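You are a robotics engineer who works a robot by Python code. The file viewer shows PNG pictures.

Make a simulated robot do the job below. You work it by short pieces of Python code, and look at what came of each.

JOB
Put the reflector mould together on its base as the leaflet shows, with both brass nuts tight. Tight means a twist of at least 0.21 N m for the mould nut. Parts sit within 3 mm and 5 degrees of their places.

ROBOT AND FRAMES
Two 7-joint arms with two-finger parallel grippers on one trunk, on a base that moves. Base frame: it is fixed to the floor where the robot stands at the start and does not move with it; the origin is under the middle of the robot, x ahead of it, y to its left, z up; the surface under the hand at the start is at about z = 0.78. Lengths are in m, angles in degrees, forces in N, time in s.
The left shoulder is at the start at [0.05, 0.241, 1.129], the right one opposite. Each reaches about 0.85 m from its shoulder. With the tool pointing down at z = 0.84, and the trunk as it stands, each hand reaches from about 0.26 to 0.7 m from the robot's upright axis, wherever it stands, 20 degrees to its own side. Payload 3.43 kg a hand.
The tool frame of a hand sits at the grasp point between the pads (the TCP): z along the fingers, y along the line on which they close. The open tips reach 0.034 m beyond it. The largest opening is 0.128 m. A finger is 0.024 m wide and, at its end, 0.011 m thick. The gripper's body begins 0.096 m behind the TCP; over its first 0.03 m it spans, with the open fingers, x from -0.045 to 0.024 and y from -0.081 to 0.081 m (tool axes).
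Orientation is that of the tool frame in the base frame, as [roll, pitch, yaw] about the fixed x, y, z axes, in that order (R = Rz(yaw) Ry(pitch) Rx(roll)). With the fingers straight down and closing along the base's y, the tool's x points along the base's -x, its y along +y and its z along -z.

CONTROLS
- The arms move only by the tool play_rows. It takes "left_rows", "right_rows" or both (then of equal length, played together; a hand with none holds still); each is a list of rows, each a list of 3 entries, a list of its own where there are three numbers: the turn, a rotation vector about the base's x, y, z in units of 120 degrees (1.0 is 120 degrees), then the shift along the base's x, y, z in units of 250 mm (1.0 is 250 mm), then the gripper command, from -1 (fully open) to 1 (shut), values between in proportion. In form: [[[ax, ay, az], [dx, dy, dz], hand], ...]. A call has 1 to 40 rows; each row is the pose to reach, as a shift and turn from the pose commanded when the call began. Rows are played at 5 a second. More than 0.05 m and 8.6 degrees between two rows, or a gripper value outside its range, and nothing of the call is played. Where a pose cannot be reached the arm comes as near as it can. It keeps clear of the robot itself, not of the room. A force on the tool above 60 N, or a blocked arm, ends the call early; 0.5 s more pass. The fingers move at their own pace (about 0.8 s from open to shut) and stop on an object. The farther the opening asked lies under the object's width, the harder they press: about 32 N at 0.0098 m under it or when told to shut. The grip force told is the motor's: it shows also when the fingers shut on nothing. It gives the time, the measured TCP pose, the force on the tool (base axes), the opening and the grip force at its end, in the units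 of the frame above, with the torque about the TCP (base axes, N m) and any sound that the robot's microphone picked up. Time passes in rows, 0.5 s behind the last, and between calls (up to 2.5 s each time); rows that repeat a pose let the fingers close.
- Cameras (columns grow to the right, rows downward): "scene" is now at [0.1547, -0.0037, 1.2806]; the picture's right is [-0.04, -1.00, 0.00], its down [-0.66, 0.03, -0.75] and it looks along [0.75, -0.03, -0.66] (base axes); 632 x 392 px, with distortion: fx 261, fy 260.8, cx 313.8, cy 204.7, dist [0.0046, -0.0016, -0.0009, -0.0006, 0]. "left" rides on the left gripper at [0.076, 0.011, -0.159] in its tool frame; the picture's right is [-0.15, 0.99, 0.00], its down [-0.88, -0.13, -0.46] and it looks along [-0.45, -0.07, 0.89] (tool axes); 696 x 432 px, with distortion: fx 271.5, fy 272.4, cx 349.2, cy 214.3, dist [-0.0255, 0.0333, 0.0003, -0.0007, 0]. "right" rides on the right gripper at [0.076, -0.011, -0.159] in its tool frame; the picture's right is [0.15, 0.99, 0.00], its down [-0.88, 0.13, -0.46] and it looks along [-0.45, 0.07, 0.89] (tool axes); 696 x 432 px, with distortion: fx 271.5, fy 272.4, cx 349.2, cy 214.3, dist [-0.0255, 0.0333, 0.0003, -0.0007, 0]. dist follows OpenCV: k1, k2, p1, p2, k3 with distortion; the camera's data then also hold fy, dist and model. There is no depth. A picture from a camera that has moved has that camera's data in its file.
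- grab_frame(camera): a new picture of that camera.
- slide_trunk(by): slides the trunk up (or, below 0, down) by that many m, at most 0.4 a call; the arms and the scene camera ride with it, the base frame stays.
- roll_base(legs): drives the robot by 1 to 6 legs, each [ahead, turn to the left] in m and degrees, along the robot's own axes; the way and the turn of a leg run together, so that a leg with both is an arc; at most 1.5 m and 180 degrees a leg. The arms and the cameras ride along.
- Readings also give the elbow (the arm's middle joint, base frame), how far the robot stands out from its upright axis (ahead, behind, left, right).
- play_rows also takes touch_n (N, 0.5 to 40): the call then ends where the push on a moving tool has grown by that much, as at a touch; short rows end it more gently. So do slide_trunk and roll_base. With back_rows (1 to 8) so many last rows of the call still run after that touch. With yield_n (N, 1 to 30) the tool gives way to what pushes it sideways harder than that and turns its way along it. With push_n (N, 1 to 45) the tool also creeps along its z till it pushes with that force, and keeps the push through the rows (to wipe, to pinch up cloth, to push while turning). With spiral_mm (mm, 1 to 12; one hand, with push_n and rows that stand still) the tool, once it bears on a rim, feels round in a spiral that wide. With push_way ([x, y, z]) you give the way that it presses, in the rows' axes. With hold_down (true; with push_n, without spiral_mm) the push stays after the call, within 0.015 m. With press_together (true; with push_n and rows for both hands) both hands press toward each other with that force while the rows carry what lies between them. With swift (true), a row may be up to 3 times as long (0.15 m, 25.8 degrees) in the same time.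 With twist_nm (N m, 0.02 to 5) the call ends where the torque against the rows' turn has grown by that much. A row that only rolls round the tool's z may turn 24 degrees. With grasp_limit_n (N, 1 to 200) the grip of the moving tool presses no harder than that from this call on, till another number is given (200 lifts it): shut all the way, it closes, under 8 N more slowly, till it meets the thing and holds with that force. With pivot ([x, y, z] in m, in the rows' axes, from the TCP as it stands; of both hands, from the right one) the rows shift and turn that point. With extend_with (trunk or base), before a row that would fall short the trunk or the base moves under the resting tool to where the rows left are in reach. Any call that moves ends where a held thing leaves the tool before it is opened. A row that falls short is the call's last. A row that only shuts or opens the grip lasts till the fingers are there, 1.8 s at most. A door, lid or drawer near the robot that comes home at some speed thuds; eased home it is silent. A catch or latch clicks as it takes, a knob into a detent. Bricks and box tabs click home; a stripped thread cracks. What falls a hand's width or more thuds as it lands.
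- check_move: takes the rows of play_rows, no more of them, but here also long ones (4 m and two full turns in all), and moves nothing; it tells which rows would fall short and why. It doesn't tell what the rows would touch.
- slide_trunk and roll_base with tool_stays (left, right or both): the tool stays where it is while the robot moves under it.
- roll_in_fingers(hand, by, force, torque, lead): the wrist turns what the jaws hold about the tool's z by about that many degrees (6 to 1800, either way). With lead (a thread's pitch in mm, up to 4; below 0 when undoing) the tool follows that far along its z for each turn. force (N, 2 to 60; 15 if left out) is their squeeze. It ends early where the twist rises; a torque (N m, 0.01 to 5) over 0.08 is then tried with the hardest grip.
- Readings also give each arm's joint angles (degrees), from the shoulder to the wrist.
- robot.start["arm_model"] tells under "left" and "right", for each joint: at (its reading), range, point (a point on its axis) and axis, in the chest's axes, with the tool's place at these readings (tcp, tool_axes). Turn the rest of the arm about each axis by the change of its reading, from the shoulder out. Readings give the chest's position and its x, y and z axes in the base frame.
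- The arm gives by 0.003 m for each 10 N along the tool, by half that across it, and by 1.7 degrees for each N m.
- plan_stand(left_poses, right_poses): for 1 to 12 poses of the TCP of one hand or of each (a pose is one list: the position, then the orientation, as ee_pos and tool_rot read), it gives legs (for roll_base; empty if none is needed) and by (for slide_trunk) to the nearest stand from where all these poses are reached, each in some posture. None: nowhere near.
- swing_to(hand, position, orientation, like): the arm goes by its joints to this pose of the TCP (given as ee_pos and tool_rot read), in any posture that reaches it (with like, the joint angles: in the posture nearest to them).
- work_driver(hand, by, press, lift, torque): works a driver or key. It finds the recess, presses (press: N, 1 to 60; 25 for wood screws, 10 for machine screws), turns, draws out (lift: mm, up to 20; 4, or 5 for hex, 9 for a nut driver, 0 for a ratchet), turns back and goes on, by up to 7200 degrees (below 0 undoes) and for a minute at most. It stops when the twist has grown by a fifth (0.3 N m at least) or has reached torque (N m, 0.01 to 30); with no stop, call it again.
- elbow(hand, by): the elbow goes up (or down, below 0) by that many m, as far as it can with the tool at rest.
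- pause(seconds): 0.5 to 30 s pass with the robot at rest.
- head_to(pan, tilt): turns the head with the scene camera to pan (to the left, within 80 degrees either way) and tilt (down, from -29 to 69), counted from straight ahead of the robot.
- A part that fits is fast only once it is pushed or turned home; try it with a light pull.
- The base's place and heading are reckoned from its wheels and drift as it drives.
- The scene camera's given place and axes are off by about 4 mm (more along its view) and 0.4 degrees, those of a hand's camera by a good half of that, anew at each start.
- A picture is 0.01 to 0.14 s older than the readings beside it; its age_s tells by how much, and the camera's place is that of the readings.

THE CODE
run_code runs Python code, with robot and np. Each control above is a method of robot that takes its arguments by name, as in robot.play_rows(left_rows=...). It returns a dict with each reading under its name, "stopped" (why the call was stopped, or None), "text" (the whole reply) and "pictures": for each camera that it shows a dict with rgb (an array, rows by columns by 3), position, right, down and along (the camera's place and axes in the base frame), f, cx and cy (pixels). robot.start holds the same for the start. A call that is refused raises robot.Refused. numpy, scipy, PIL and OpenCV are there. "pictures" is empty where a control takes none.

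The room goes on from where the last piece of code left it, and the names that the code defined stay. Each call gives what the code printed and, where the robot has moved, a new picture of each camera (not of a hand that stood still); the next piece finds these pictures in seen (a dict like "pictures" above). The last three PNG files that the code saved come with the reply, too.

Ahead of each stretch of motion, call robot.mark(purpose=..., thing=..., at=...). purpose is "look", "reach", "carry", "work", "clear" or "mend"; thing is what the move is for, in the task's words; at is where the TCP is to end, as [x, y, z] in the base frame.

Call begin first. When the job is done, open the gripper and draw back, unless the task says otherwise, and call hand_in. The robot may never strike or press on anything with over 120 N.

Request:
begin()

```text
The code runs in /workdir/runs/start0.
clock: 0.0
left_ee_pos: [0.4136, 0.3099, 1.122]
left_tool_rot: [-180.0, 0.0, -179.9]
left_force: [0.1, 0.6, -0.1]
left_wrist_torque: [-0.01, 0.03, 0.0]
left_width: 0.128
left_grip_force: 0.1
left_joint angles: [-24.2, 133.1, 42.1, 96.7, -50.4, 93.9, -147.2]
left_elbow: [0.1529, 0.4589, 1.3274]
right_ee_pos: [0.4402, 0.0007, 1.1542]
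right_tool_rot: [-180.0, 0.1, -179.9]
right_force: [0.2, 0.1, 0.8]
right_wrist_torque: [-0.03, -0.01, -0.01]
right_width: 0.1281
right_grip_force: 0.0
right_joint angles: [113.4, 4.5, -73.0, 67.9, 106.2, -115.2, 70.6]
right_elbow: [0.334, -0.2492, 1.2602]
trunk travel left (down, up): [-0.3, 0.101]
robot x, y, heading: [-0.0041, -0.0009, 0.1]
stands out: [0.485, 0.28, 0.533, 0.315]
chest position: [0.0005, 0.0005, 1.1289]
chest axes: [[1.0, 0.0, 0.0], [0.0, 1.0, 0.0], [0.0, 0.0, 1.0]]
head pan, tilt: [-2.5, 41.6]
at 0 s; pictures: scene, right, left
```

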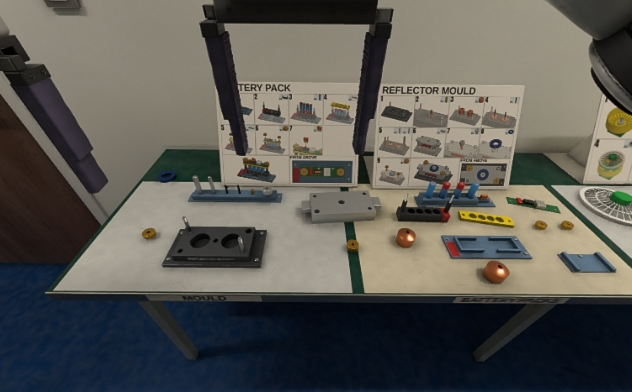

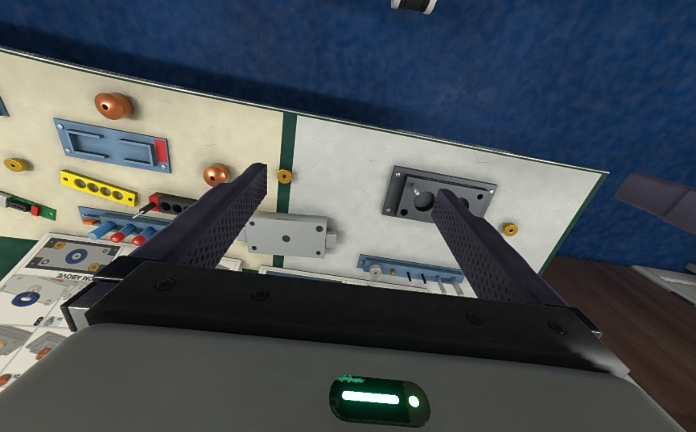

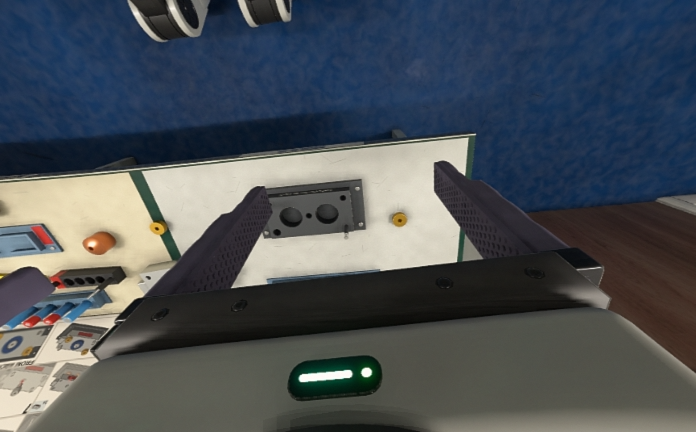

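```python
import cv2, numpy as np
from PIL import Image
print(robot.start.keys())
P=robot.start['pictures']
for k in P: print(k,{a:b for a,b in P[k].items() if a!='rgb'})
def crop(p,box,s,name):
    im=p['rgb'] if isinstance(p,dict) else p
    x0,y0,x1,y1=box
    c=cv2.resize(im[y0:y1,x0:x1],None,fx=s,fy=s,interpolation=cv2.INTER_CUBIC)
    Image.fromarray(c).save(name)
crop(P['scene'],(365,75,535,200),7,'a.png')
crop(P['scene'],(130,160,400,290),5,'b.png')
crop(P['scene'],(370,160,632,300),5,'c.png')
print(robot.start['arm_model'])
```

```text
dict_keys(['stopped', 'text', 'clock', 'left_ee_pos', 'left_tool_rot', 'left_force', 'left_wrist_torque', 'left_width', 'left_grip_force', 'left_joint angles', 'left_elbow', 'right_ee_pos', 'right_tool_rot', 'right_force', 'right_wrist_torque', 'right_width', 'right_grip_force', 'right_joint angles', 'right_elbow', 'trunk travel left (down, up)', 'robot x, y, heading', 'stands out', 'chest position', 'chest axes', 'head pan, tilt', 'pictures', 'arm_model'])
scene {'position': array([ 0.1547, -0.0037,  1.2806]), 'right': array([-0.0435, -0.9991,  0.    ]), 'down': array([-0.6632,  0.0289, -0.7479]), 'along': array([ 0.7472, -0.0325, -0.6638]), 'f': 261.0, 'cx': 313.8, 'cy': 204.7, 'fy': 260.8, 'dist': array([ 0.0046, -0.0016, -0.0009, -0.0006,  0.    ]), 'model': 'radial', 'age_s': 0.022}
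right {'position': array([ 0.3619, -0.0112,  1.3138]), 'right': array([-1.462e-01,  9.893e-01,  1.000e-04]), 'down': array([0.8805, 0.13  , 0.4557]), 'along': array([ 0.4507,  0.0667, -0.8901]), 'f': 271.5, 'cx': 349.2, 'cy': 214.3, 'fy': 272.4, 'dist': array([-0.0255,  0.0333,  0.0003, -0.0007,  0.    ]), 'model': 'radial', 'age_s': 0.041}
left {'position': array([0.3377, 0.3211, 1.2808]), 'right': array([ 1.463e-01,  9.893e-01, -5.000e-04]), 'down': array([ 0.8803, -0.1299,  0.4563]), 'along': array([ 0.4514, -0.0672, -0.8898]), 'f': 271.5, 'cx': 349.2, 'cy': 214.3, 'fy': 272.4, 'dist': array([-0.0255,  0.0333,  0.0003, -0.0007,  0.    ]), 'model': 'radial', 'age_s': 0.054}
{'left': {'at': [-24.2, 133.12, 42.09, 96.67, -50.44, 93.92, -147.18], 'range': [[-66.0, 170.0], [-23.0, 147.0], [-147.0, 147.0], [2.0, 144.0], [-164.0, 164.0], [-115.0, 115.0], [-172.0, 172.0]], 'point': [[0.05, 0.1768, 0.0], [0.05, 0.2412, 0.0], [0.0761, 0.309, 0.058], [0.1544, 0.4583, 0.1961], [0.2426, 0.4199, 0.2154], [0.4137, 0.3098, 0.2294], [0.4137, 0.3098, 0.1744]], 'axis': [[0.0, -1.0, 0.0], [0.9121, 0.0, -0.4099], [-0.2802, -0.73, -0.6234], [0.3893, 0.5072, -0.7689], [-0.839, 0.5398, -0.0686], [0.5411, 0.841, 0.0004], [-0.0005, -0.0002, 1.0]], 'slides': [False, False, False, False, False, False, False], 'tcp': [0.4138, 0.3098, -0.0066], 'tool_axes': [[-1.0, -0.0011, -0.0005], [-0.0011, 1.0, 0.0002], [0.0005, 0.0002, -1.0]]}, 'right': {'at': [113.37, 4.54, -72.98, 67.94, 106.25, -115.17, 70.59], 'range': [[-66.0, 170.0], [-23.0, 147.0], [-147.0, 147.0], [2.0, 144.0], [-164.0, 164.0], [-115.0, 115.0], [-172.0, 172.0]], 'point': [[0.05, -0.1767, 0.0], [0.05, -0.2411, 0.0], [0.1351, -0.2485, 0.0368], [0.3327, -0.2466, 0.1286], [0.3789, -0.1733, 0.1745], [0.4402, 0.0008, 0.2613], [0.4403, 0.0008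, 0.2063]], 'axis': [[0.0, -1.0, 0.0], [0.3967, 0.0, -0.9179], [0.915, -0.0792, 0.3955], [-0.4006, -0.2918, 0.8685], [0.3005, 0.8537, 0.4254], [0.9431, -0.3325, 0.0011], [0.0011, -0.0002, -1.0]], 'slides': [False, False, False, False, False, False, False], 'tcp': [0.4405, 0.0008, 0.0253], 'tool_axes': [[-1.0, 0.0002, -0.0011], [0.0002, 1.0, -0.0002], [0.0011, -0.0002, -1.0]]}}
at 0 s; pictures: a.png, b.png, c.png
```

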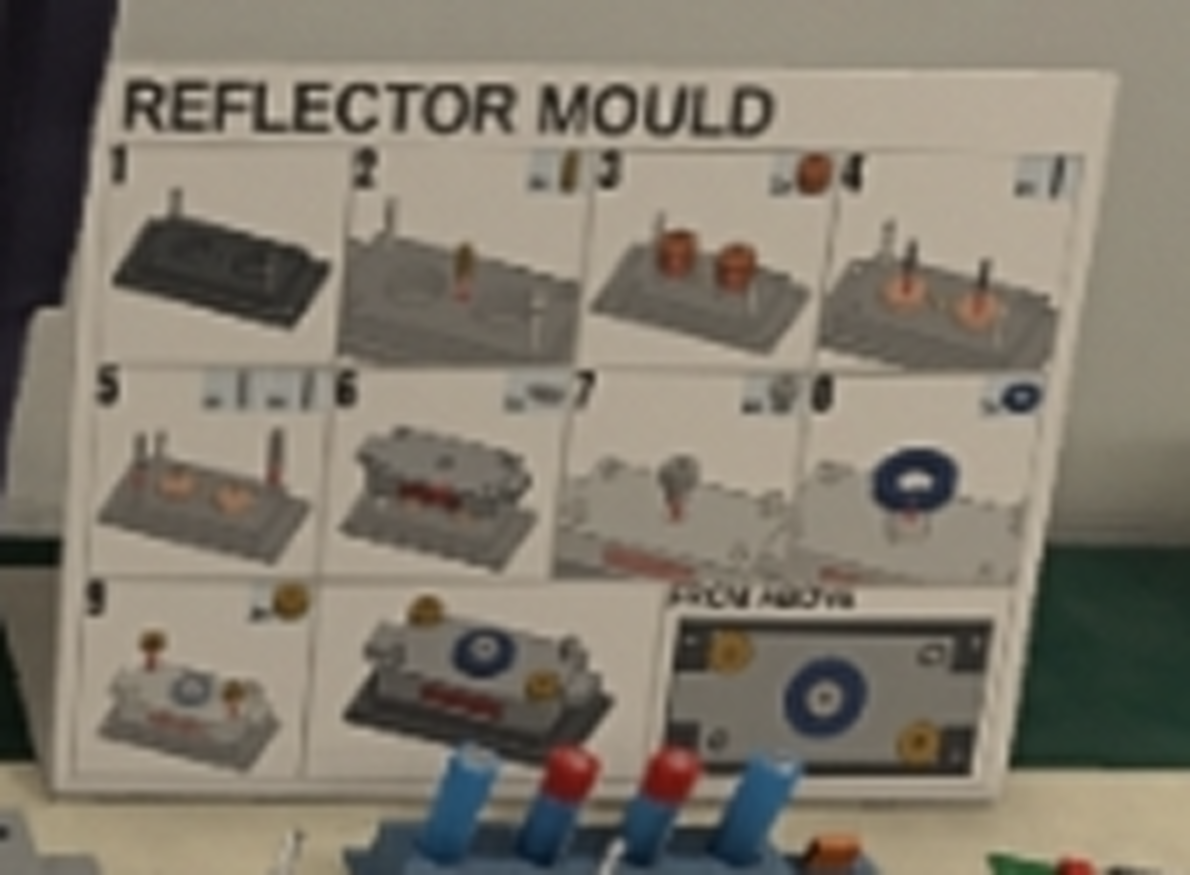

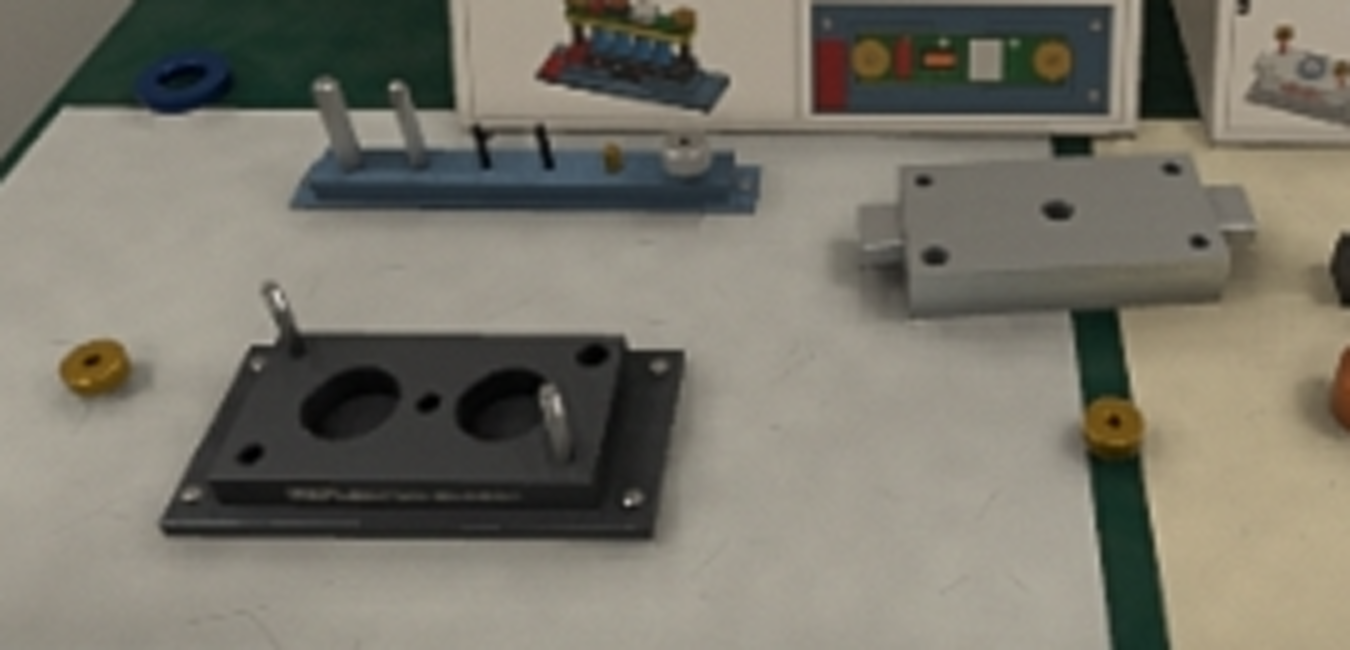

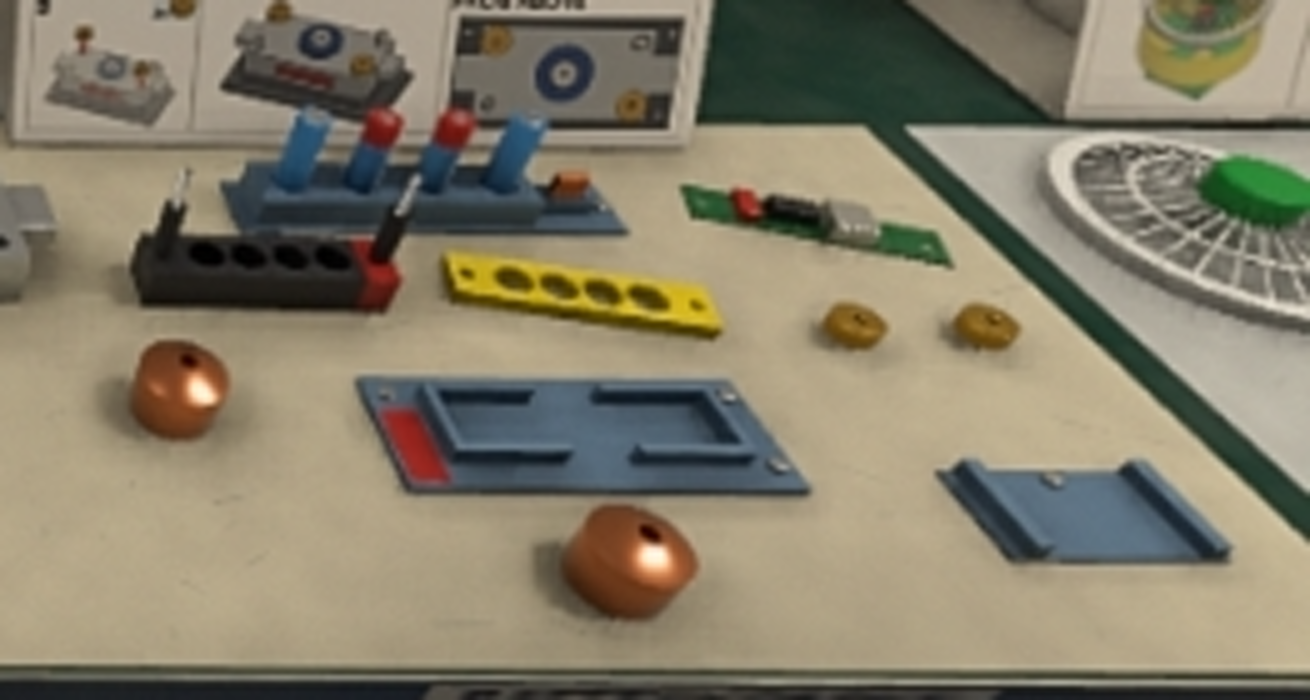

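```python
from scipy.spatial.transform import Rotation as Rot
def KD(p):
    K=np.array([[p['f'],0,p['cx']],[0,p['fy'],p['cy']],[0,0,1.]]); return K,np.array(p['dist'],float)
def Rc(p): 
    R=np.stack([p['right'],p['down'],p['along']],1)
    u,_,vt=np.linalg.svd(R); return u@vt
def ray(p,u,v):
    K,D=KD(p)
    x=cv2.undistortPoints(np.array([[[u,v]]],float),K,D)[0,0]
    d=Rc(p)@np.array([x[0],x[1],1.]); return d/np.linalg.norm(d)
def onz(p,u,v,z):
    d=ray(p,u,v); o=np.array(p['position']); return o+d*(z-o[2])/d[2]
def proj(p,X):
    K,D=KD(p); X=np.atleast_2d(np.array(X,float))
    Xc=(X-p['position'])@Rc(p)
    return cv2.projectPoints(Xc,np.zeros(3),np.zeros(3),K,D)[0][:,0]
def tri(obs):
    A=np.zeros((3,3));b=np.zeros(3)
    for p,u,v in obs:
        d=ray(p,u,v);M=np.eye(3)-np.outer(d,d);A+=M;b+=M@p['position']
    X=np.linalg.solve(A,b)
    return X,[np.round(proj(p,X)[0]-[u,v],1) for p,u,v in obs]
def avg(cam,n=8):
    ims=[]
    for i in range(n):
        r=robot.grab_frame(camera=cam); p=r['pictures'][cam]; ims.append(p['rgb'].astype(float))
    q=dict(p); q['rgb']=np.clip(np.mean(ims,0)+.5,0,255).astype(np.uint8); q['flt']=np.mean(ims,0); return q
def zoom(p,box,s,name,grid=10,gain=1.0,pts=None,gamma=1.0):
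    im=p['rgb'] if isinstance(p,dict) else p
    x0,y0,x1,y1=[int(b) for b in box]
    x0=max(x0,0);y0=max(y0,0);x1=min(x1,im.shape[1]);y1=min(y1,im.shape[0])
    c=cv2.resize(im[y0:y1,x0:x1].astype(np.float32),None,fx=s,fy=s,interpolation=cv2.INTER_CUBIC)
    c=(np.clip(c*gain,0,255)/255)**gamma*255
    c=np.ascontiguousarray(c.astype(np.uint8))
    if grid:
        for x in range((x0//grid+1)*grid,x1,grid):
            X=int((x-x0+.5)*s); cv2.line(c,(X,0),(X,8),(255,255,0),1); cv2.putText(c,str(x),(X-12,20),0,0.38,(255,255,0),1)
        for y in range((y0//grid+1)*grid,y1,grid):
            Y=int((y-y0+.5)*s); cv2.line(c,(0,Y),(8,Y),(255,255,0),1); cv2.putText(c,str(y),(10,Y+4),0,0.38,(255,255,0),1)
    if pts is not None:
        for u,v in pts:
            cv2.circle(c,(int(round(((u-x0+.5)*s-.5)*16)),int(round(((v-y0+.5)*s-.5)*16))),20,(255,0,0),-1,cv2.LINE_AA,4)
    if name: Image.fromarray(c).save(name)
    return c
S0=avg('scene',12);R0=avg('right',12);L0=avg('left',12)
zoom(S0,(372,80,530,192),8,'a.png',grid=0,gain=1.25)
zoom(R0,(340,150,540,310),6,'b.png',gamma=0.7)
zoom(L0,(240,160,430,290),6,'c.png',gamma=0.7)
np.set_printoptions(precision=4,suppress=True)
print('nutL',tri([(S0,149,233),(R0,510,229),(L0,399.5,219)]))
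print('nutR',tri([(S0,352.5,245),(R0,284.5,176),(L0,157,228)]))
print('core1',tri([(S0,406,238),(R0,216,175),(L0,100,243)]))
print('core2',tri([(S0,496,272),(R0,114,106)]))
print('ring',onz(S0,167,176,0.785))
for n,(u,v) in dict(pinbig=(200,192),pinsm=(213,192),blk1=(227,193),blk2=(239,193),brass=(252,193),bush=(267,193)).items(): print(n,onz(S0,u,v,0.793))
print(robot.grab_frame(camera='scene')['text'])
```

```text
nutL (array([0.6067, 0.3828, 0.8003]), [array([-0.1,  0.3]), array([0.1, 0.3]), array([-0.2,  0. ])])
nutR (array([ 0.558 , -0.1147,  0.7918]), [array([ 0., -1.]), array([-0.4, -0.9]), array([ 0.8, -0.5])])
core1 (array([ 0.577 , -0.2526,  0.7886]), [array([ 0.2, -0.9]), array([-0.2, -0.9]), array([ 1. , -0.3])])
core2 (array([ 0.4766, -0.4309,  0.7753]), [array([ 0.5, -0.1]), array([0.8, 0.1])])
ring [0.8737 0.4433 0.785 ]
pinbig [0.7749 0.3078 0.793 ]
pinsm [0.7733 0.2693 0.793 ]
blk1 [0.7668 0.2269 0.793 ]
blk2 [0.7653 0.1914 0.793 ]
brass [0.7636 0.153  0.793 ]
bush [0.7618 0.1087 0.793 ]
taken
at 0 s; pictures: a.png, b.png, c.png
```

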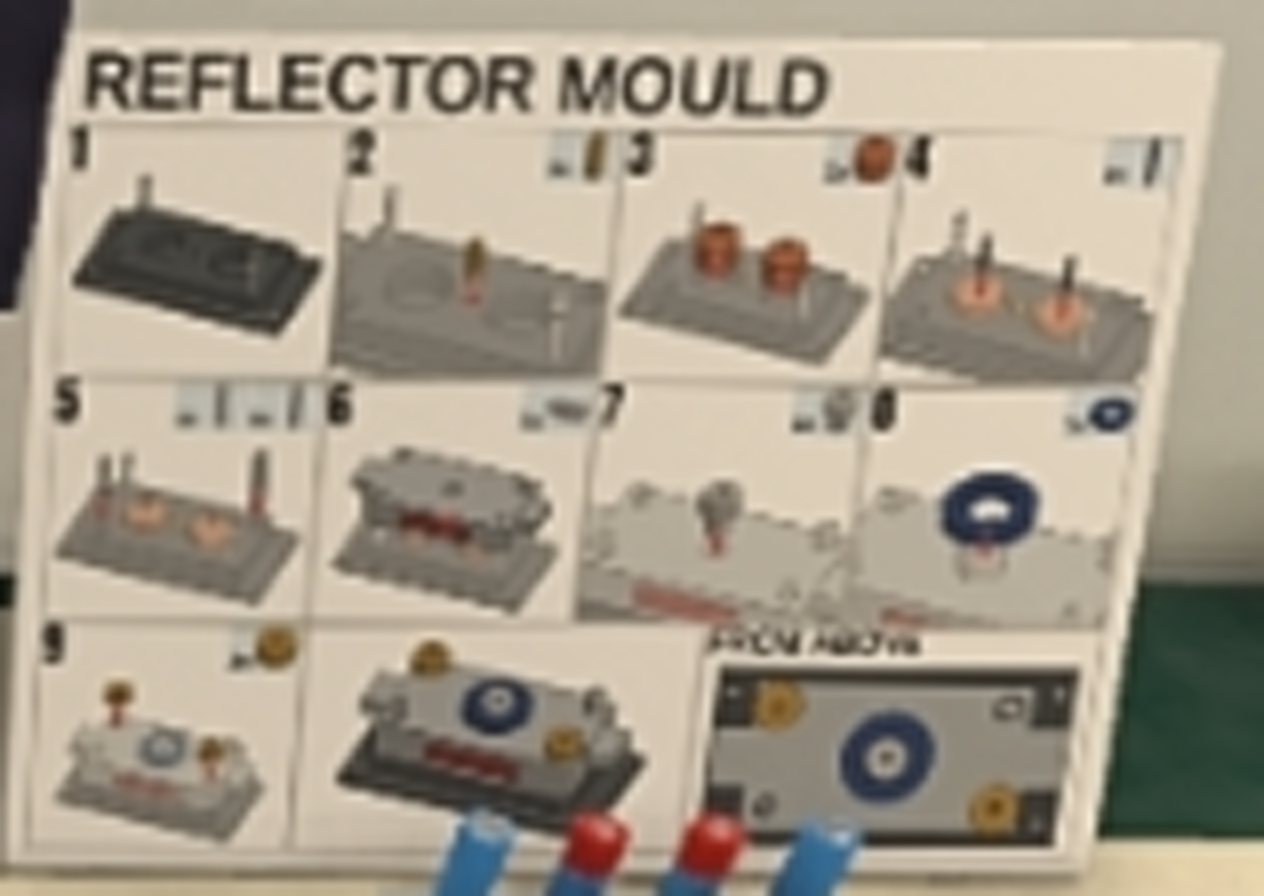

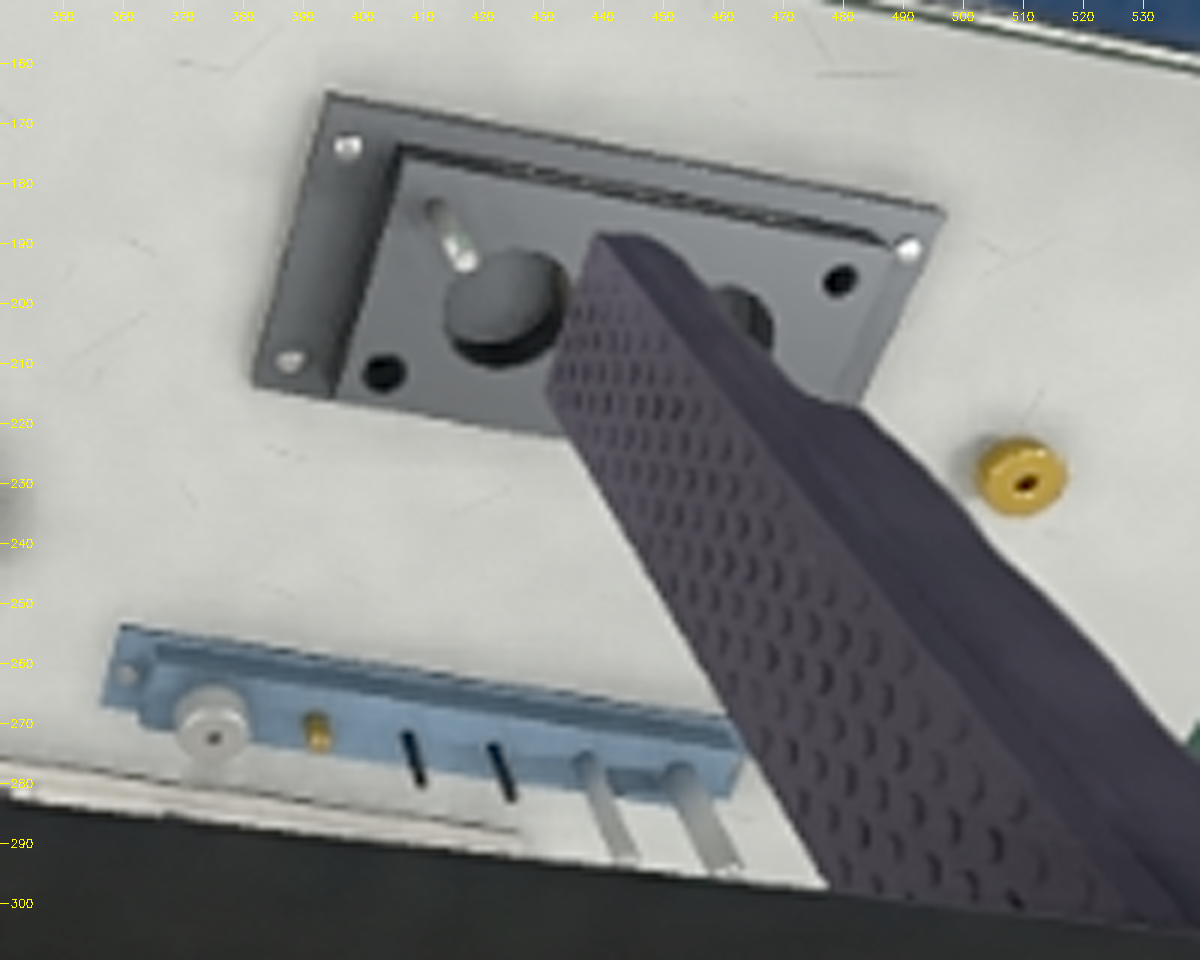

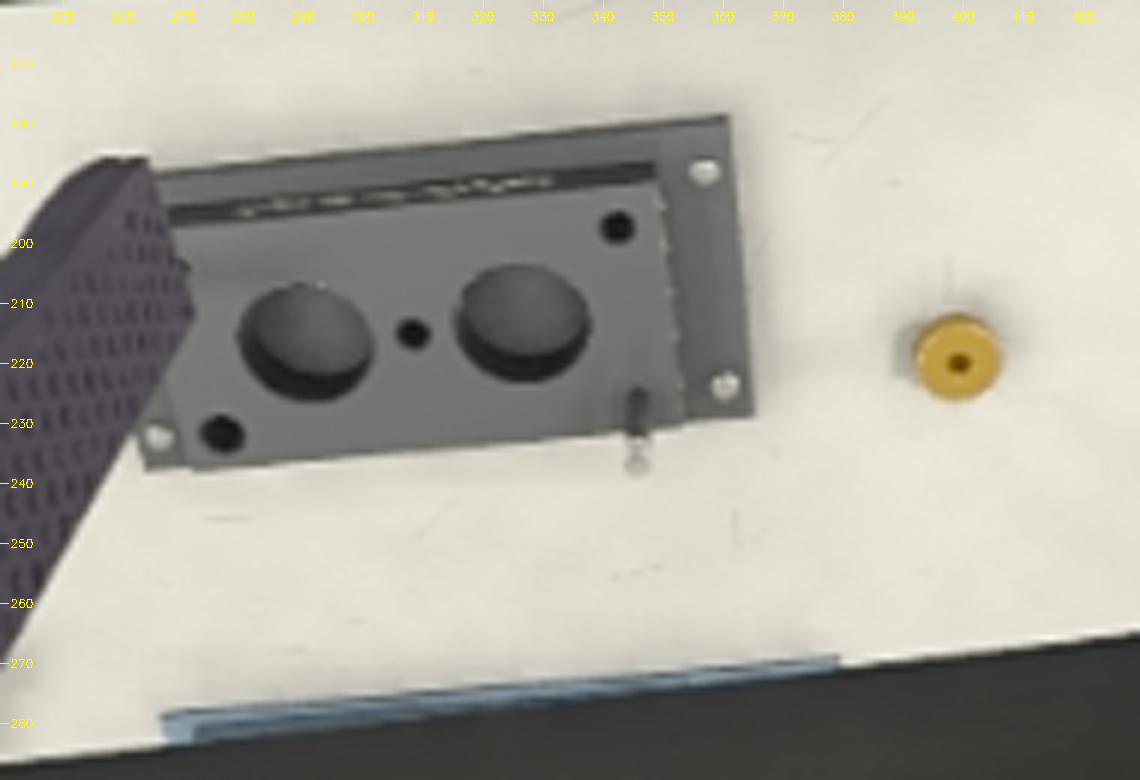

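```python
for uv in [(48,293),(300,297),(620,302),(165,150),(215,187),(358,187),(373,188),(510,190)]: print(uv,onz(S0,*uv,0.78))
print('legs',onz(S0,192,357,0),onz(S0,481,359,0))
print('wheels L cam',onz(L0,160,38,0.1),onz(L0,265,22,0.1),onz(R0,412,10,0.1))
zoom(S0,(155,205,275,275),10,'a.png',gamma=0.7)
zoom(S0,(290,180,400,260),10,'b.png',gamma=0.9)
zoom(R0,(190,150,350,270),7,'c.png',gamma=0.9)
print(robot.plan_stand.__doc__)
```

```text
(48, 293) [0.4642 0.537  0.78  ]
(300, 297) [0.4322 0.0127 0.78  ]
(620, 302) [ 0.3925 -0.6368  0.78  ]
(165, 150) [1.0526 0.5184 0.78  ]
(215, 187) [0.8147 0.2764 0.78  ]
(358, 187) [ 0.7955 -0.17    0.78  ]
(373, 188) [ 0.7884 -0.2158  0.78  ]
(510, 190) [ 0.7594 -0.635   0.78  ]
legs [0.5975 0.5195 0.    ] [ 0.5329 -0.7622  0.    ]
wheels L cam [ 0.1208 -0.3465  0.1   ] [0.1257 0.046  0.1   ] [0.1195 0.1846 0.1   ]
None
at 0 s; pictures: a.png, b.png, c.png
```

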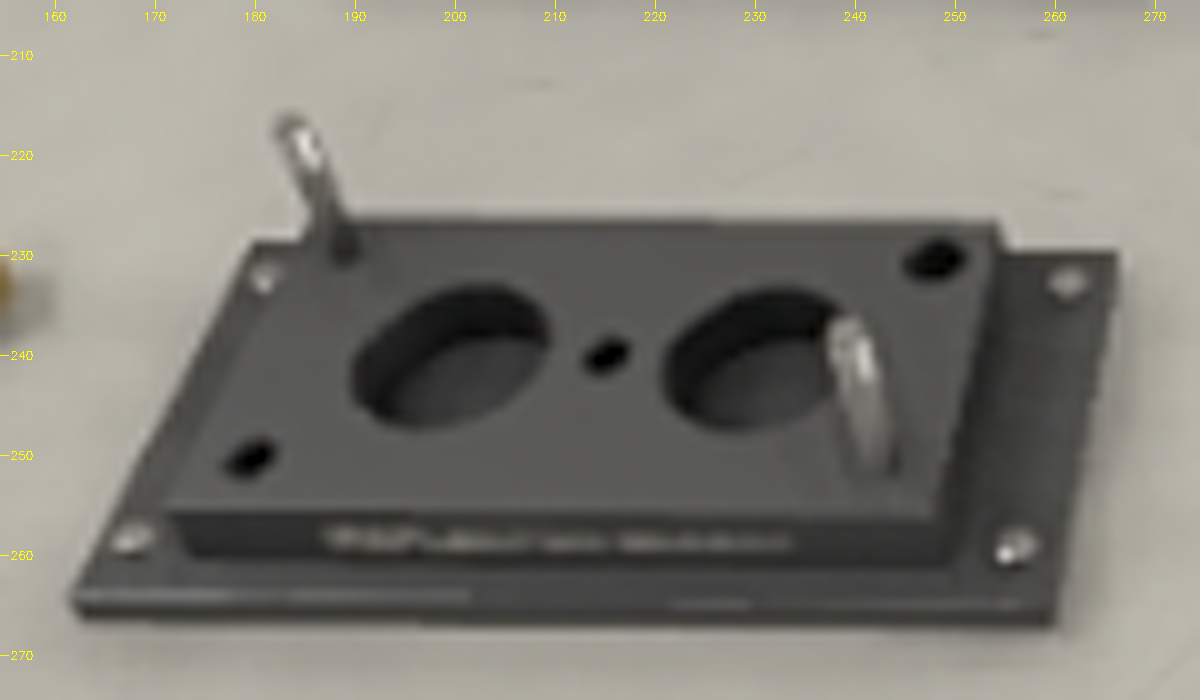

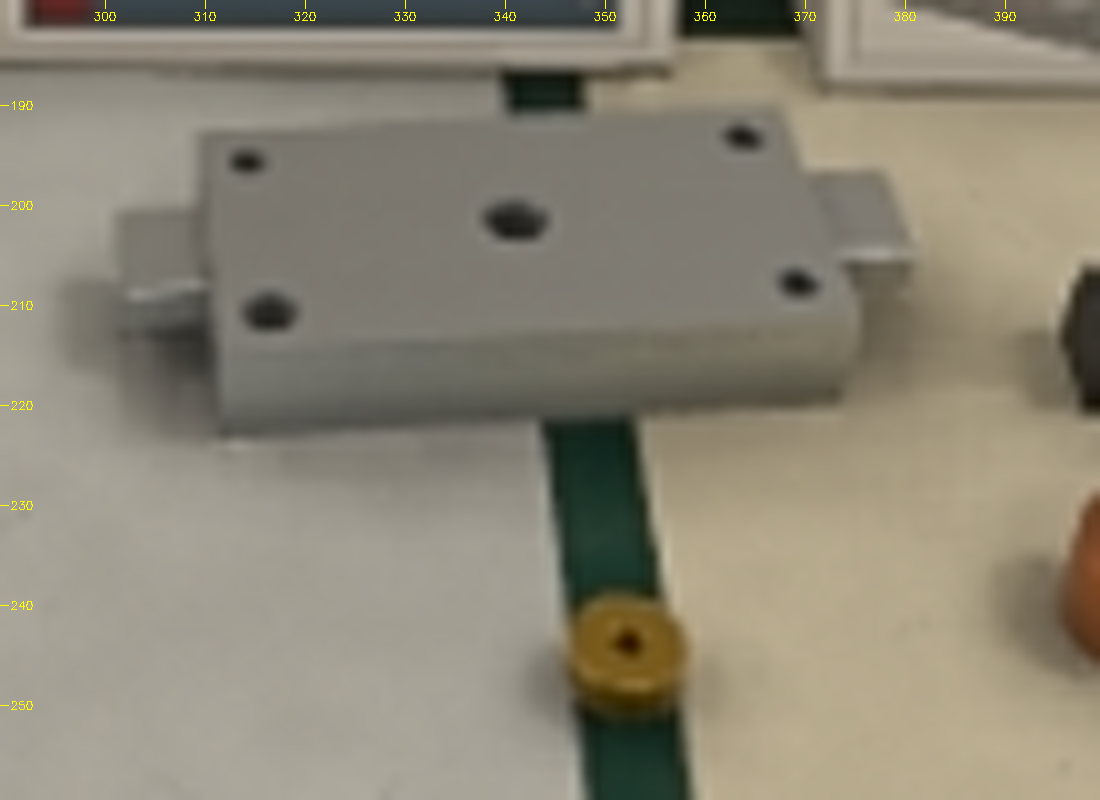

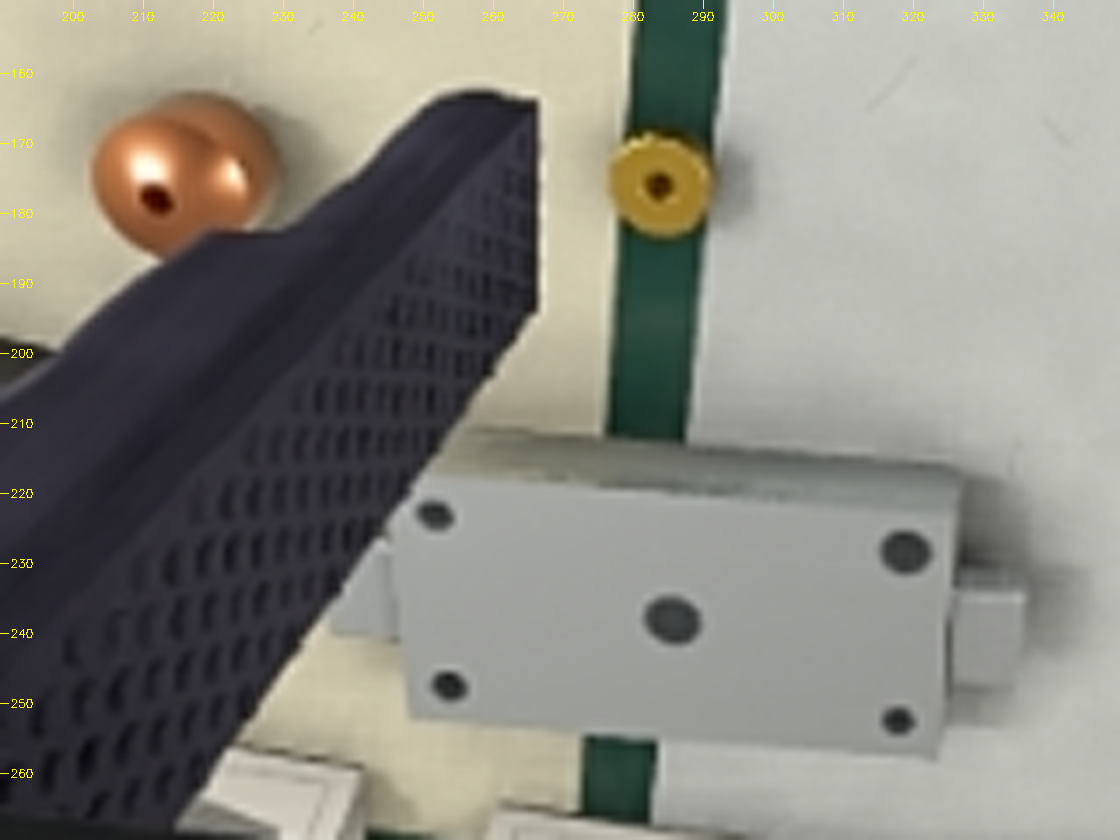

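```python
T={}
T['hFL']=tri([(S0,179.5,250.3),(L0,342.5,197.3),(R0,479.5,196.1)])
T['hC']=tri([(S0,215.2,240.1),(L0,308.3,215)])
T['hBR']=tri([(S0,248,230.4),(L0,276.5,231.7),(R0,403.5,211.5)])
T['pL']=tri([(S0,199.5,240.2),(L0,326.5,213.2)])
T['sBLtop']=tri([(S0,183.5,217),(L0,345.7,236.7)])
T['sFRtop']=tri([(S0,239,237),(R0,417,193)])
T['uFL']=tri([(S0,316.4,210.7),(R0,319,228.4)])
T['uBL']=tri([(S0,314.2,195.6),(R0,317.8,252.5)])
T['uC']=tri([(S0,341.2,201.6),(R0,285.5,238.2)])
T['uFR']=tri([(S0,369.3,207.7),(R0,251.7,223.1)])
T['uBR']=tri([(S0,363.7,193.1),(R0,253.7,247.5)])
T['bush']=tri([(S0,266.6,188.3),(R0,375,272.3)])
T['bigtop']=tri([(S0,195,176.7),(R0,460.5,294)])
T['smtop']=tri([(S0,209.7,177.3),(R0,444,292.5)])
T['blk1top']=tri([(S0,225.7,185.3),(R0,424.8,282.5)])
T['blk2top']=tri([(S0,238.2,185.3),(R0,409.7,280)])
T['core1hole']=tri([(S0,407.3,231.5),(R0,211.8,178)])
T['nutR']=tri([(S0,352.3,243.7),(R0,283.7,176)])
for k in T: print(k,T[k])
def rot_down(yaw=0):  # yaw 0: start orientation
    return [180,0,180+yaw]
poses_l=[[0.765,0.153,0.83,180,0,180],[0.775,0.308,0.85,180,0,180],[0.873,0.443,0.815,180,0,180],[0.56,0.2,0.85,180,0,180],[0.56,0.2,0.95,180,0,180],[0.607,0.383,0.815,180,0,180]]
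poses_r=[[0.577,-0.253,0.82,180,0,180],[0.477,-0.43,0.82,180,0,180],[0.56,0.23,0.85,180,0,180],[0.69,-0.1,0.82,180,0,90],[0.56,0.2,0.92,180,0,-90]]
for a,b in [(poses_l,poses_r),(poses_l[:2]+poses_l[3:],poses_r),(poses_l,None)]:
    try:
        r=robot.plan_stand(left_poses=a,right_poses=b) if b else robot.plan_stand(left_poses=a)
        print(r['text'])
    except Exception as e: print(e)
```

```text
hFL (array([0.5358, 0.2788, 0.8168]), [array([0.4, 0.1]), array([-0.1, -0.2]), array([0.4, 0.3])])
hC (array([0.5635, 0.2078, 0.816 ]), [array([-0.,  0.]), array([-0.,  0.])])
hBR (array([0.592 , 0.1363, 0.8145]), [array([0.1, 0.2]), array([-0. ,  0.2]), array([0.2, 0. ])])
pL (array([0.5641, 0.2435, 0.817 ]), [array([ 0. , -0.1]), array([ 0. , -0.1])])
sBLtop (array([0.5954, 0.2761, 0.8616]), [array([-0.2,  0.4]), array([-0.2,  0.5])])
sFRtop (array([0.5311, 0.1385, 0.8601]), [array([0.3, 0. ]), array([0.4, 0.1])])
uFL (array([ 0.6596, -0.0325,  0.8105]), [array([-0.,  0.]), array([-0., -0.])])
uBL (array([ 0.7214, -0.0293,  0.8114]), [array([-0.1,  0. ]), array([-0.1, -0. ])])
uC (array([ 0.6969, -0.1031,  0.8074]), [array([-0.,  0.]), array([-0., -0.])])
uFR (array([ 0.6707, -0.1766,  0.8055]), [array([ 0., -0.]), array([0., 0.])])
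uBR (array([ 0.7329, -0.173 ,  0.8061]), [array([ 0., -0.]), array([0., 0.])])
bush (array([0.7524, 0.1064, 0.8179]), [array([-0.1, -0. ]), array([-0.2, -0. ])])
bigtop (array([0.7422, 0.2893, 0.8712]), [array([0.1, 0. ]), array([0.2, 0.1])])
smtop (array([0.7489, 0.2553, 0.8639]), [array([-0.4, -0.1]), array([-0.4, -0.2])])
blk1top (array([0.7532, 0.2205, 0.8323]), [array([-0.5, -0.1]), array([-0.6, -0.2])])
blk2top (array([0.7509, 0.1847, 0.8327]), [array([-0.3, -0.1]), array([-0.4, -0.1])])
core1hole (array([ 0.5786, -0.2518,  0.8074]), [array([ 0.2, -0. ]), array([0.3, 0. ])])
nutR (array([ 0.5607, -0.1153,  0.7897]), [array([ 0.2, -0. ]), array([0.3, 0. ])])
legs: [[0.0, 26.6], [0.3354, 0.0], [0.0, -26.6]]
by: 0.0
legs: [[0.0, 14.0], [0.3092, 0.0], [0.0, -14.0]]
by: 0.0
legs: [[0.0, 26.6], [0.3354, 0.0], [0.0, -26.6]]
by: 0.0
at 0 s; pictures: scene
```

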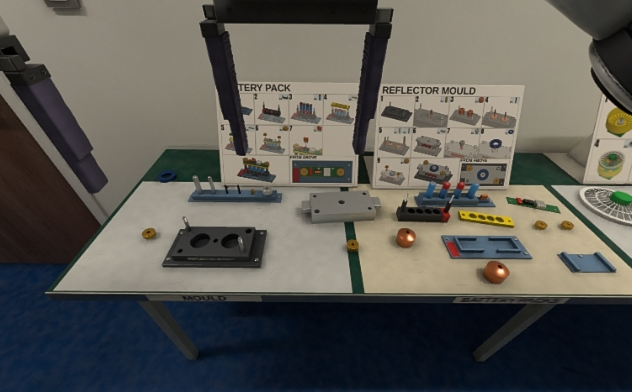

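```python
from scipy.optimize import least_squares
# leaflet lean
def leaf(BL,BR,TL,TR,zb=0.785):
    a=onz(S0,*BL,zb);b=onz(S0,*BR,zb)
    def f(x): return np.r_[proj(S0,a+x)[0]-TL,proj(S0,b+x)[0]-TR]
    s=least_squares(f,[0.05,0,0.3]); return a,b,s.x,s.fun
print(leaf((372,188),(508,189),(380.5,84),(525,85)))
def test(x,y,pl,pr):
    f=lambda L:[[p[0]-x,p[1]-y]+list(p[2:]) for p in L]
    kw={}
    if pl: kw['left_poses']=f(pl)
    if pr: kw['right_poses']=f(pr)
    r=robot.plan_stand(**kw); return r['text'].replace('\n',' ')
for x,y in [(0.2,0.1),(0.2,0.15),(0.23,0.13),(0.25,0.15)]:
    print(x,y,'all',test(x,y,poses_l,poses_r))
    print('   noring',test(x,y,poses_l[:2]+poses_l[3:],poses_r))
zoom(L0,(100,0,330,80),5,'a.png',gamma=0.6)
zoom(R0,(0,180,260,432),4,'b.png',gamma=0.9)
```

```text
(array([ 0.7822, -0.2106,  0.785 ]), array([ 0.7585, -0.6255,  0.785 ]), array([ 0.1627, -0.0214,  0.2533]), array([-0.0011,  0.3146,  0.0006, -0.3128]))
0.2 0.1 all legs: [[0.0, 45.0], [0.1061, 0.0], [0.0, -60.0]] by: 0.0
   noring legs: [[0.075, 0.0]] by: 0.0
0.2 0.15 all legs: [[0.075, 0.0], [0.0, -15.0]] by: 0.0
   noring legs: [[0.0, -45.0], [0.1061, 0.0], [0.0, 45.0]] by: 0.0
0.23 0.13 all legs: [[0.075, 0.0]] by: 0.0
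   noring legs: [[0.075, 0.0]] by: 0.0
0.25 0.15 all legs: [[0.0, -15.0]] by: 0.0
   noring legs: [[0.0, -15.0]] by: 0.0
at 0 s; pictures: scene, a.png, b.png
```

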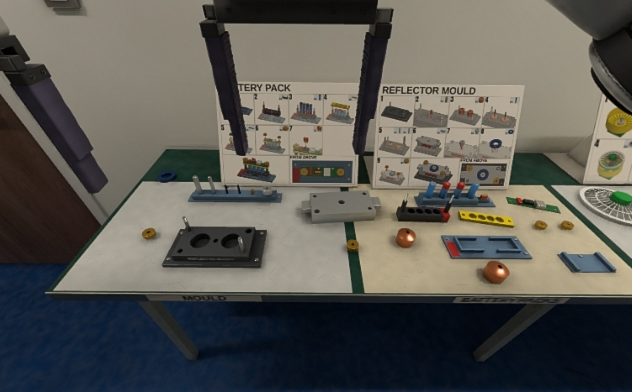

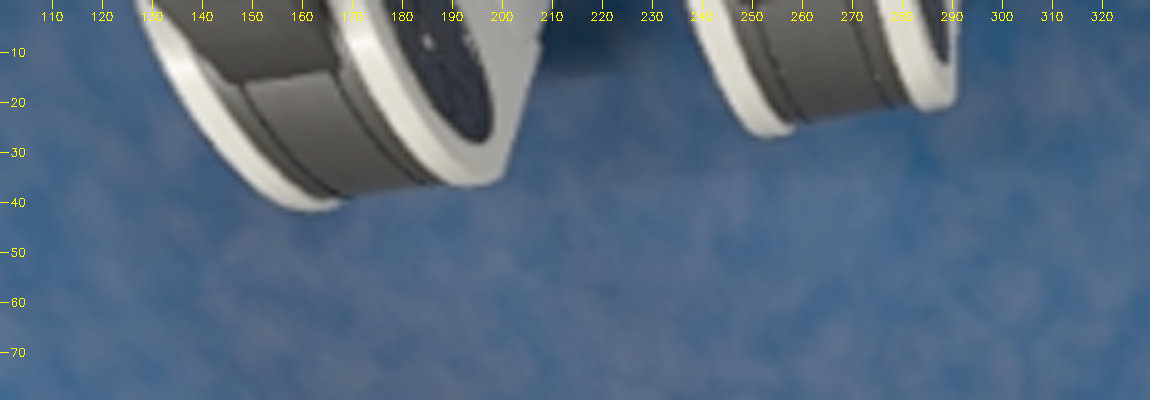

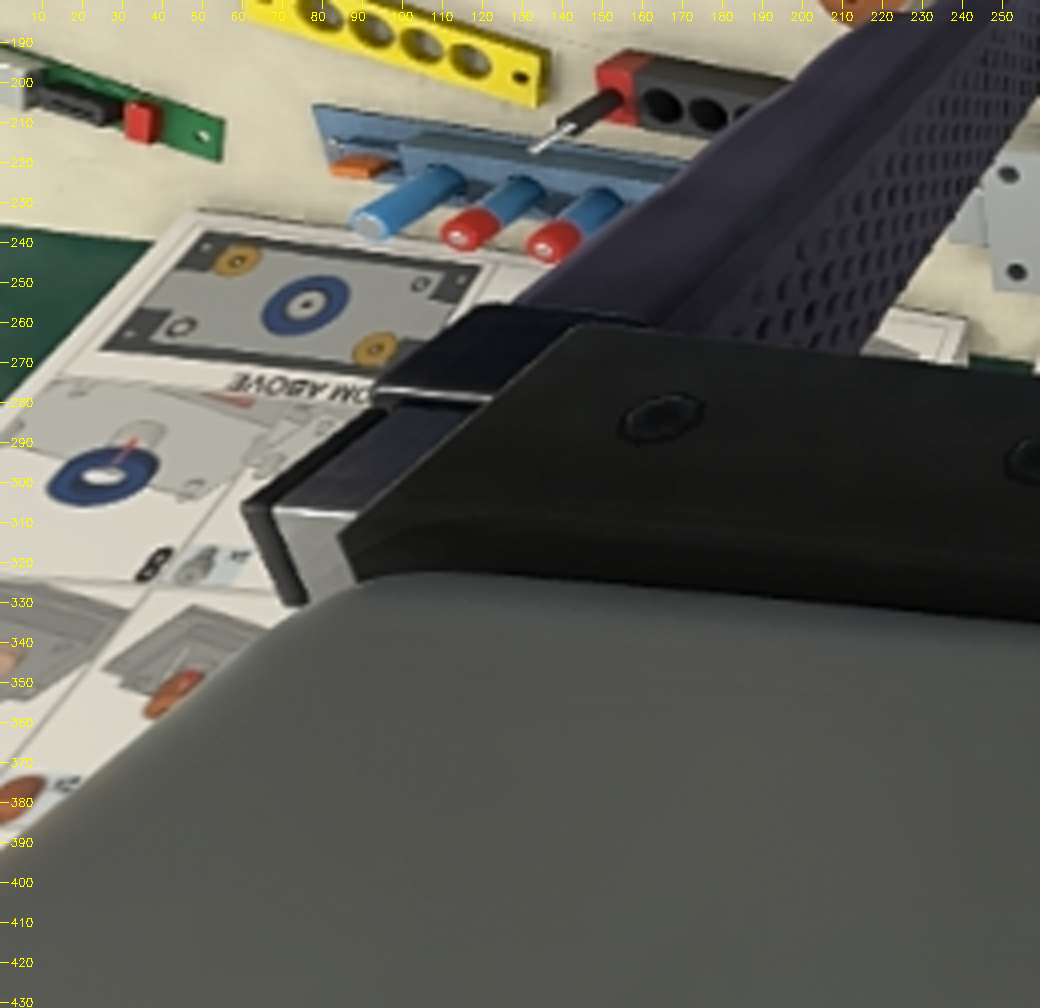

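```python
AM=robot.start['arm_model']
def fk(h,q):
    m=AM[h];R=np.eye(3);t=np.zeros(3);pts=[]
    for i in range(7):
        a=np.array(m['axis'][i]);a=a/np.linalg.norm(a);p=np.array(m['point'][i])
        pts.append(R@p+t)
        Ri=Rot.from_rotvec(a*np.radians(q[i]-m['at'][i])).as_matrix()
        t=t+R@(p-Ri@p);R=R@Ri
    return R@np.array(m['tcp'])+t,R@np.array(m['tool_axes']).T,pts
def RM(rpy): return Rot.from_euler('xyz',rpy,degrees=True).as_matrix()
def ik(h,pos,R,q0,w=0.0005):
    rg=np.array(AM[h]['range']);q0=np.clip(np.array(q0,float),rg[:,0]+1.1,rg[:,1]-1.1)
    def f(q):
        p,Rq,_=fk(h,q); return np.r_[(p-pos)*10,Rot.from_matrix(Rq@R.T).as_rotvec(),w*np.radians(q-q0)]
    s=least_squares(f,q0,bounds=(rg[:,0]+1,rg[:,1]-1),x_scale=57.)
    return s.x,np.linalg.norm(s.fun[:6])
chest=np.array([0.0005,0.0005,1.1289])
names_l=['brass','bigpin','ring','base','basehi','nutL'];names_r=['core1','core2','basepL','plate','plateon']
for x,y in [(0.2,0.1),(0.23,0.13),(0.26,0.13)]:
    print(x,y)
    for n,p in zip(names_l,poses_l):
        q,e=ik('left',np.array(p[:3])-chest-[x,y,0],RM(p[3:]),AM['left']['at'])
        print('  L',n,np.round(q),round(e,3),test(x,y,[p],None))
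    for n,p in zip(names_r,poses_r):
        q,e=ik('right',np.array(p[:3])-chest-[x,y,0],RM(p[3:]),AM['right']['at'])
        print('  R',n,np.round(q),round(e,3),test(x,y,None,[p]))
```

```text
0.2 0.1
  L brass [ -65.  146.   43.  104.  -82.   21. -117.] 0.91 legs: [[0.075, 0.0]] by: 0.0
  L bigpin [ -65.  146.   43.   89.  -67.   45. -140.] 0.308 legs: [[0.075, 0.0]] by: 0.0
  L ring [ -65.  146.   24.   75.  -51.   26. -164.] 0.611 legs: [[0.15, 0.0]] by: 0.0
  L base [-65. 146.  54. 125. -85.  52. -97.] 0.177 legs: [] by: 0.0
  L basehi [-65. 146.  74. 120. -73.  77. -98.] 0.038 legs: [] by: 0.0
  L nutL [ -58.  133.   33.  114.  -81.   53. -128.] 0.0 legs: [] by: 0.0
  R core1 [ 84.  76. -97. 117.  83. -79.  42.] 0.0 legs: [] by: 0.0
  R core2 [  89.  106. -103.  112.   85.  -77.    7.] 0.0 legs: [] by: 0.0
  R basepL [ 86.  -9. -94.  83.  86. -87.  92.] 0.0 legs: [] by: 0.0
  R plate [ 79.  41. -88.  93.  81. -86. 143.] 0.0 legs: [] by: 0.0
  R plateon [ 92.  -4. -87.  90.  92. -93.   4.] 0.0 legs: [] by: 0.0
0.23 0.13
  L brass [ -65.  146.   45.  109.  -85.   20. -111.] 0.958 legs: [[0.075, 0.0]] by: 0.0
  L bigpin [ -65.  146.   45.   94.  -70.   46. -133.] 0.287 legs: [[0.075, 0.0]] by: 0.0
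  L ring [ -65.  146.   27.   78.  -55.   30. -159.] 0.492 legs: [[0.15, 0.0]] by: 0.0
  L base [-65. 146.  54. 130. -88.  47. -91.] 0.284 legs: [] by: 0.0
  L basehi [-65. 146.  76. 126. -73.  72. -92.] 0.136 legs: [] by: 0.0
  L nutL [ -58.  134.   34.  121.  -86.   53. -117.] 0.0 legs: [] by: 0.0
  R core1 [ 85.  84. -99. 121.  82. -78.  38.] 0.0 legs: [] by: 0.0
  R core2 [  90.  111. -104.  110.   85.  -77.   -1.] 0.0 legs: [] by: 0.0
  R basepL [ 85.  -4. -93.  95.  85. -88.  99.] 0.0 legs: [] by: 0.0
  R plate [ 78.  48. -88. 102.  81. -85. 144.] 0.0 legs: [] by: 0.0
  R plateon [ 91.   1. -86. 101.  92. -94.  10.] 0.0 legs: [] by: 0.0
0.26 0.13
  L brass [ -65.  146.   45.  111.  -86.   22. -109.] 0.863 legs: [[0.075, 0.0]] by: 0.0
  L bigpin [ -65.  146.   47.   97.  -71.   51. -130.] 0.194 legs: [] by: 0.0
  L ring [ -65.  146.   28.   79.  -55.   36. -158.] 0.352 legs: [[0.15, 0.0]] by: 0.0
  L base [-65. 146.  54. 135. -90.  47. -85.] 0.277 legs: [] by: 0.0
  L basehi [-65. 146.  78. 131. -73.  72. -87.] 0.129 legs: [] by: 0.0
  L nutL [ -58.  130.   34.  127.  -91.   54. -112.] 0.0 legs: [] by: 0.0
  R core1 [  85.   89. -101.  126.   81.  -78.   39.] 0.0 legs: [] by: 0.0
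  R core2 [  90.  117. -104.  114.   84.  -77.   -3.] 0.0 legs: [] by: 0.0
  R basepL [ 85.  -5. -94. 100.  84. -88. 105.] 0.0 legs: [] by: 0.0
  R plate [ 78.  52. -88. 109.  80. -85. 148.] 0.0 legs: [] by: 0.0
  R plateon [ 91.   1. -86. 106.  92. -94.  15.] 0.0 legs: [] by: 0.0
at 0 s; pictures: scene
```

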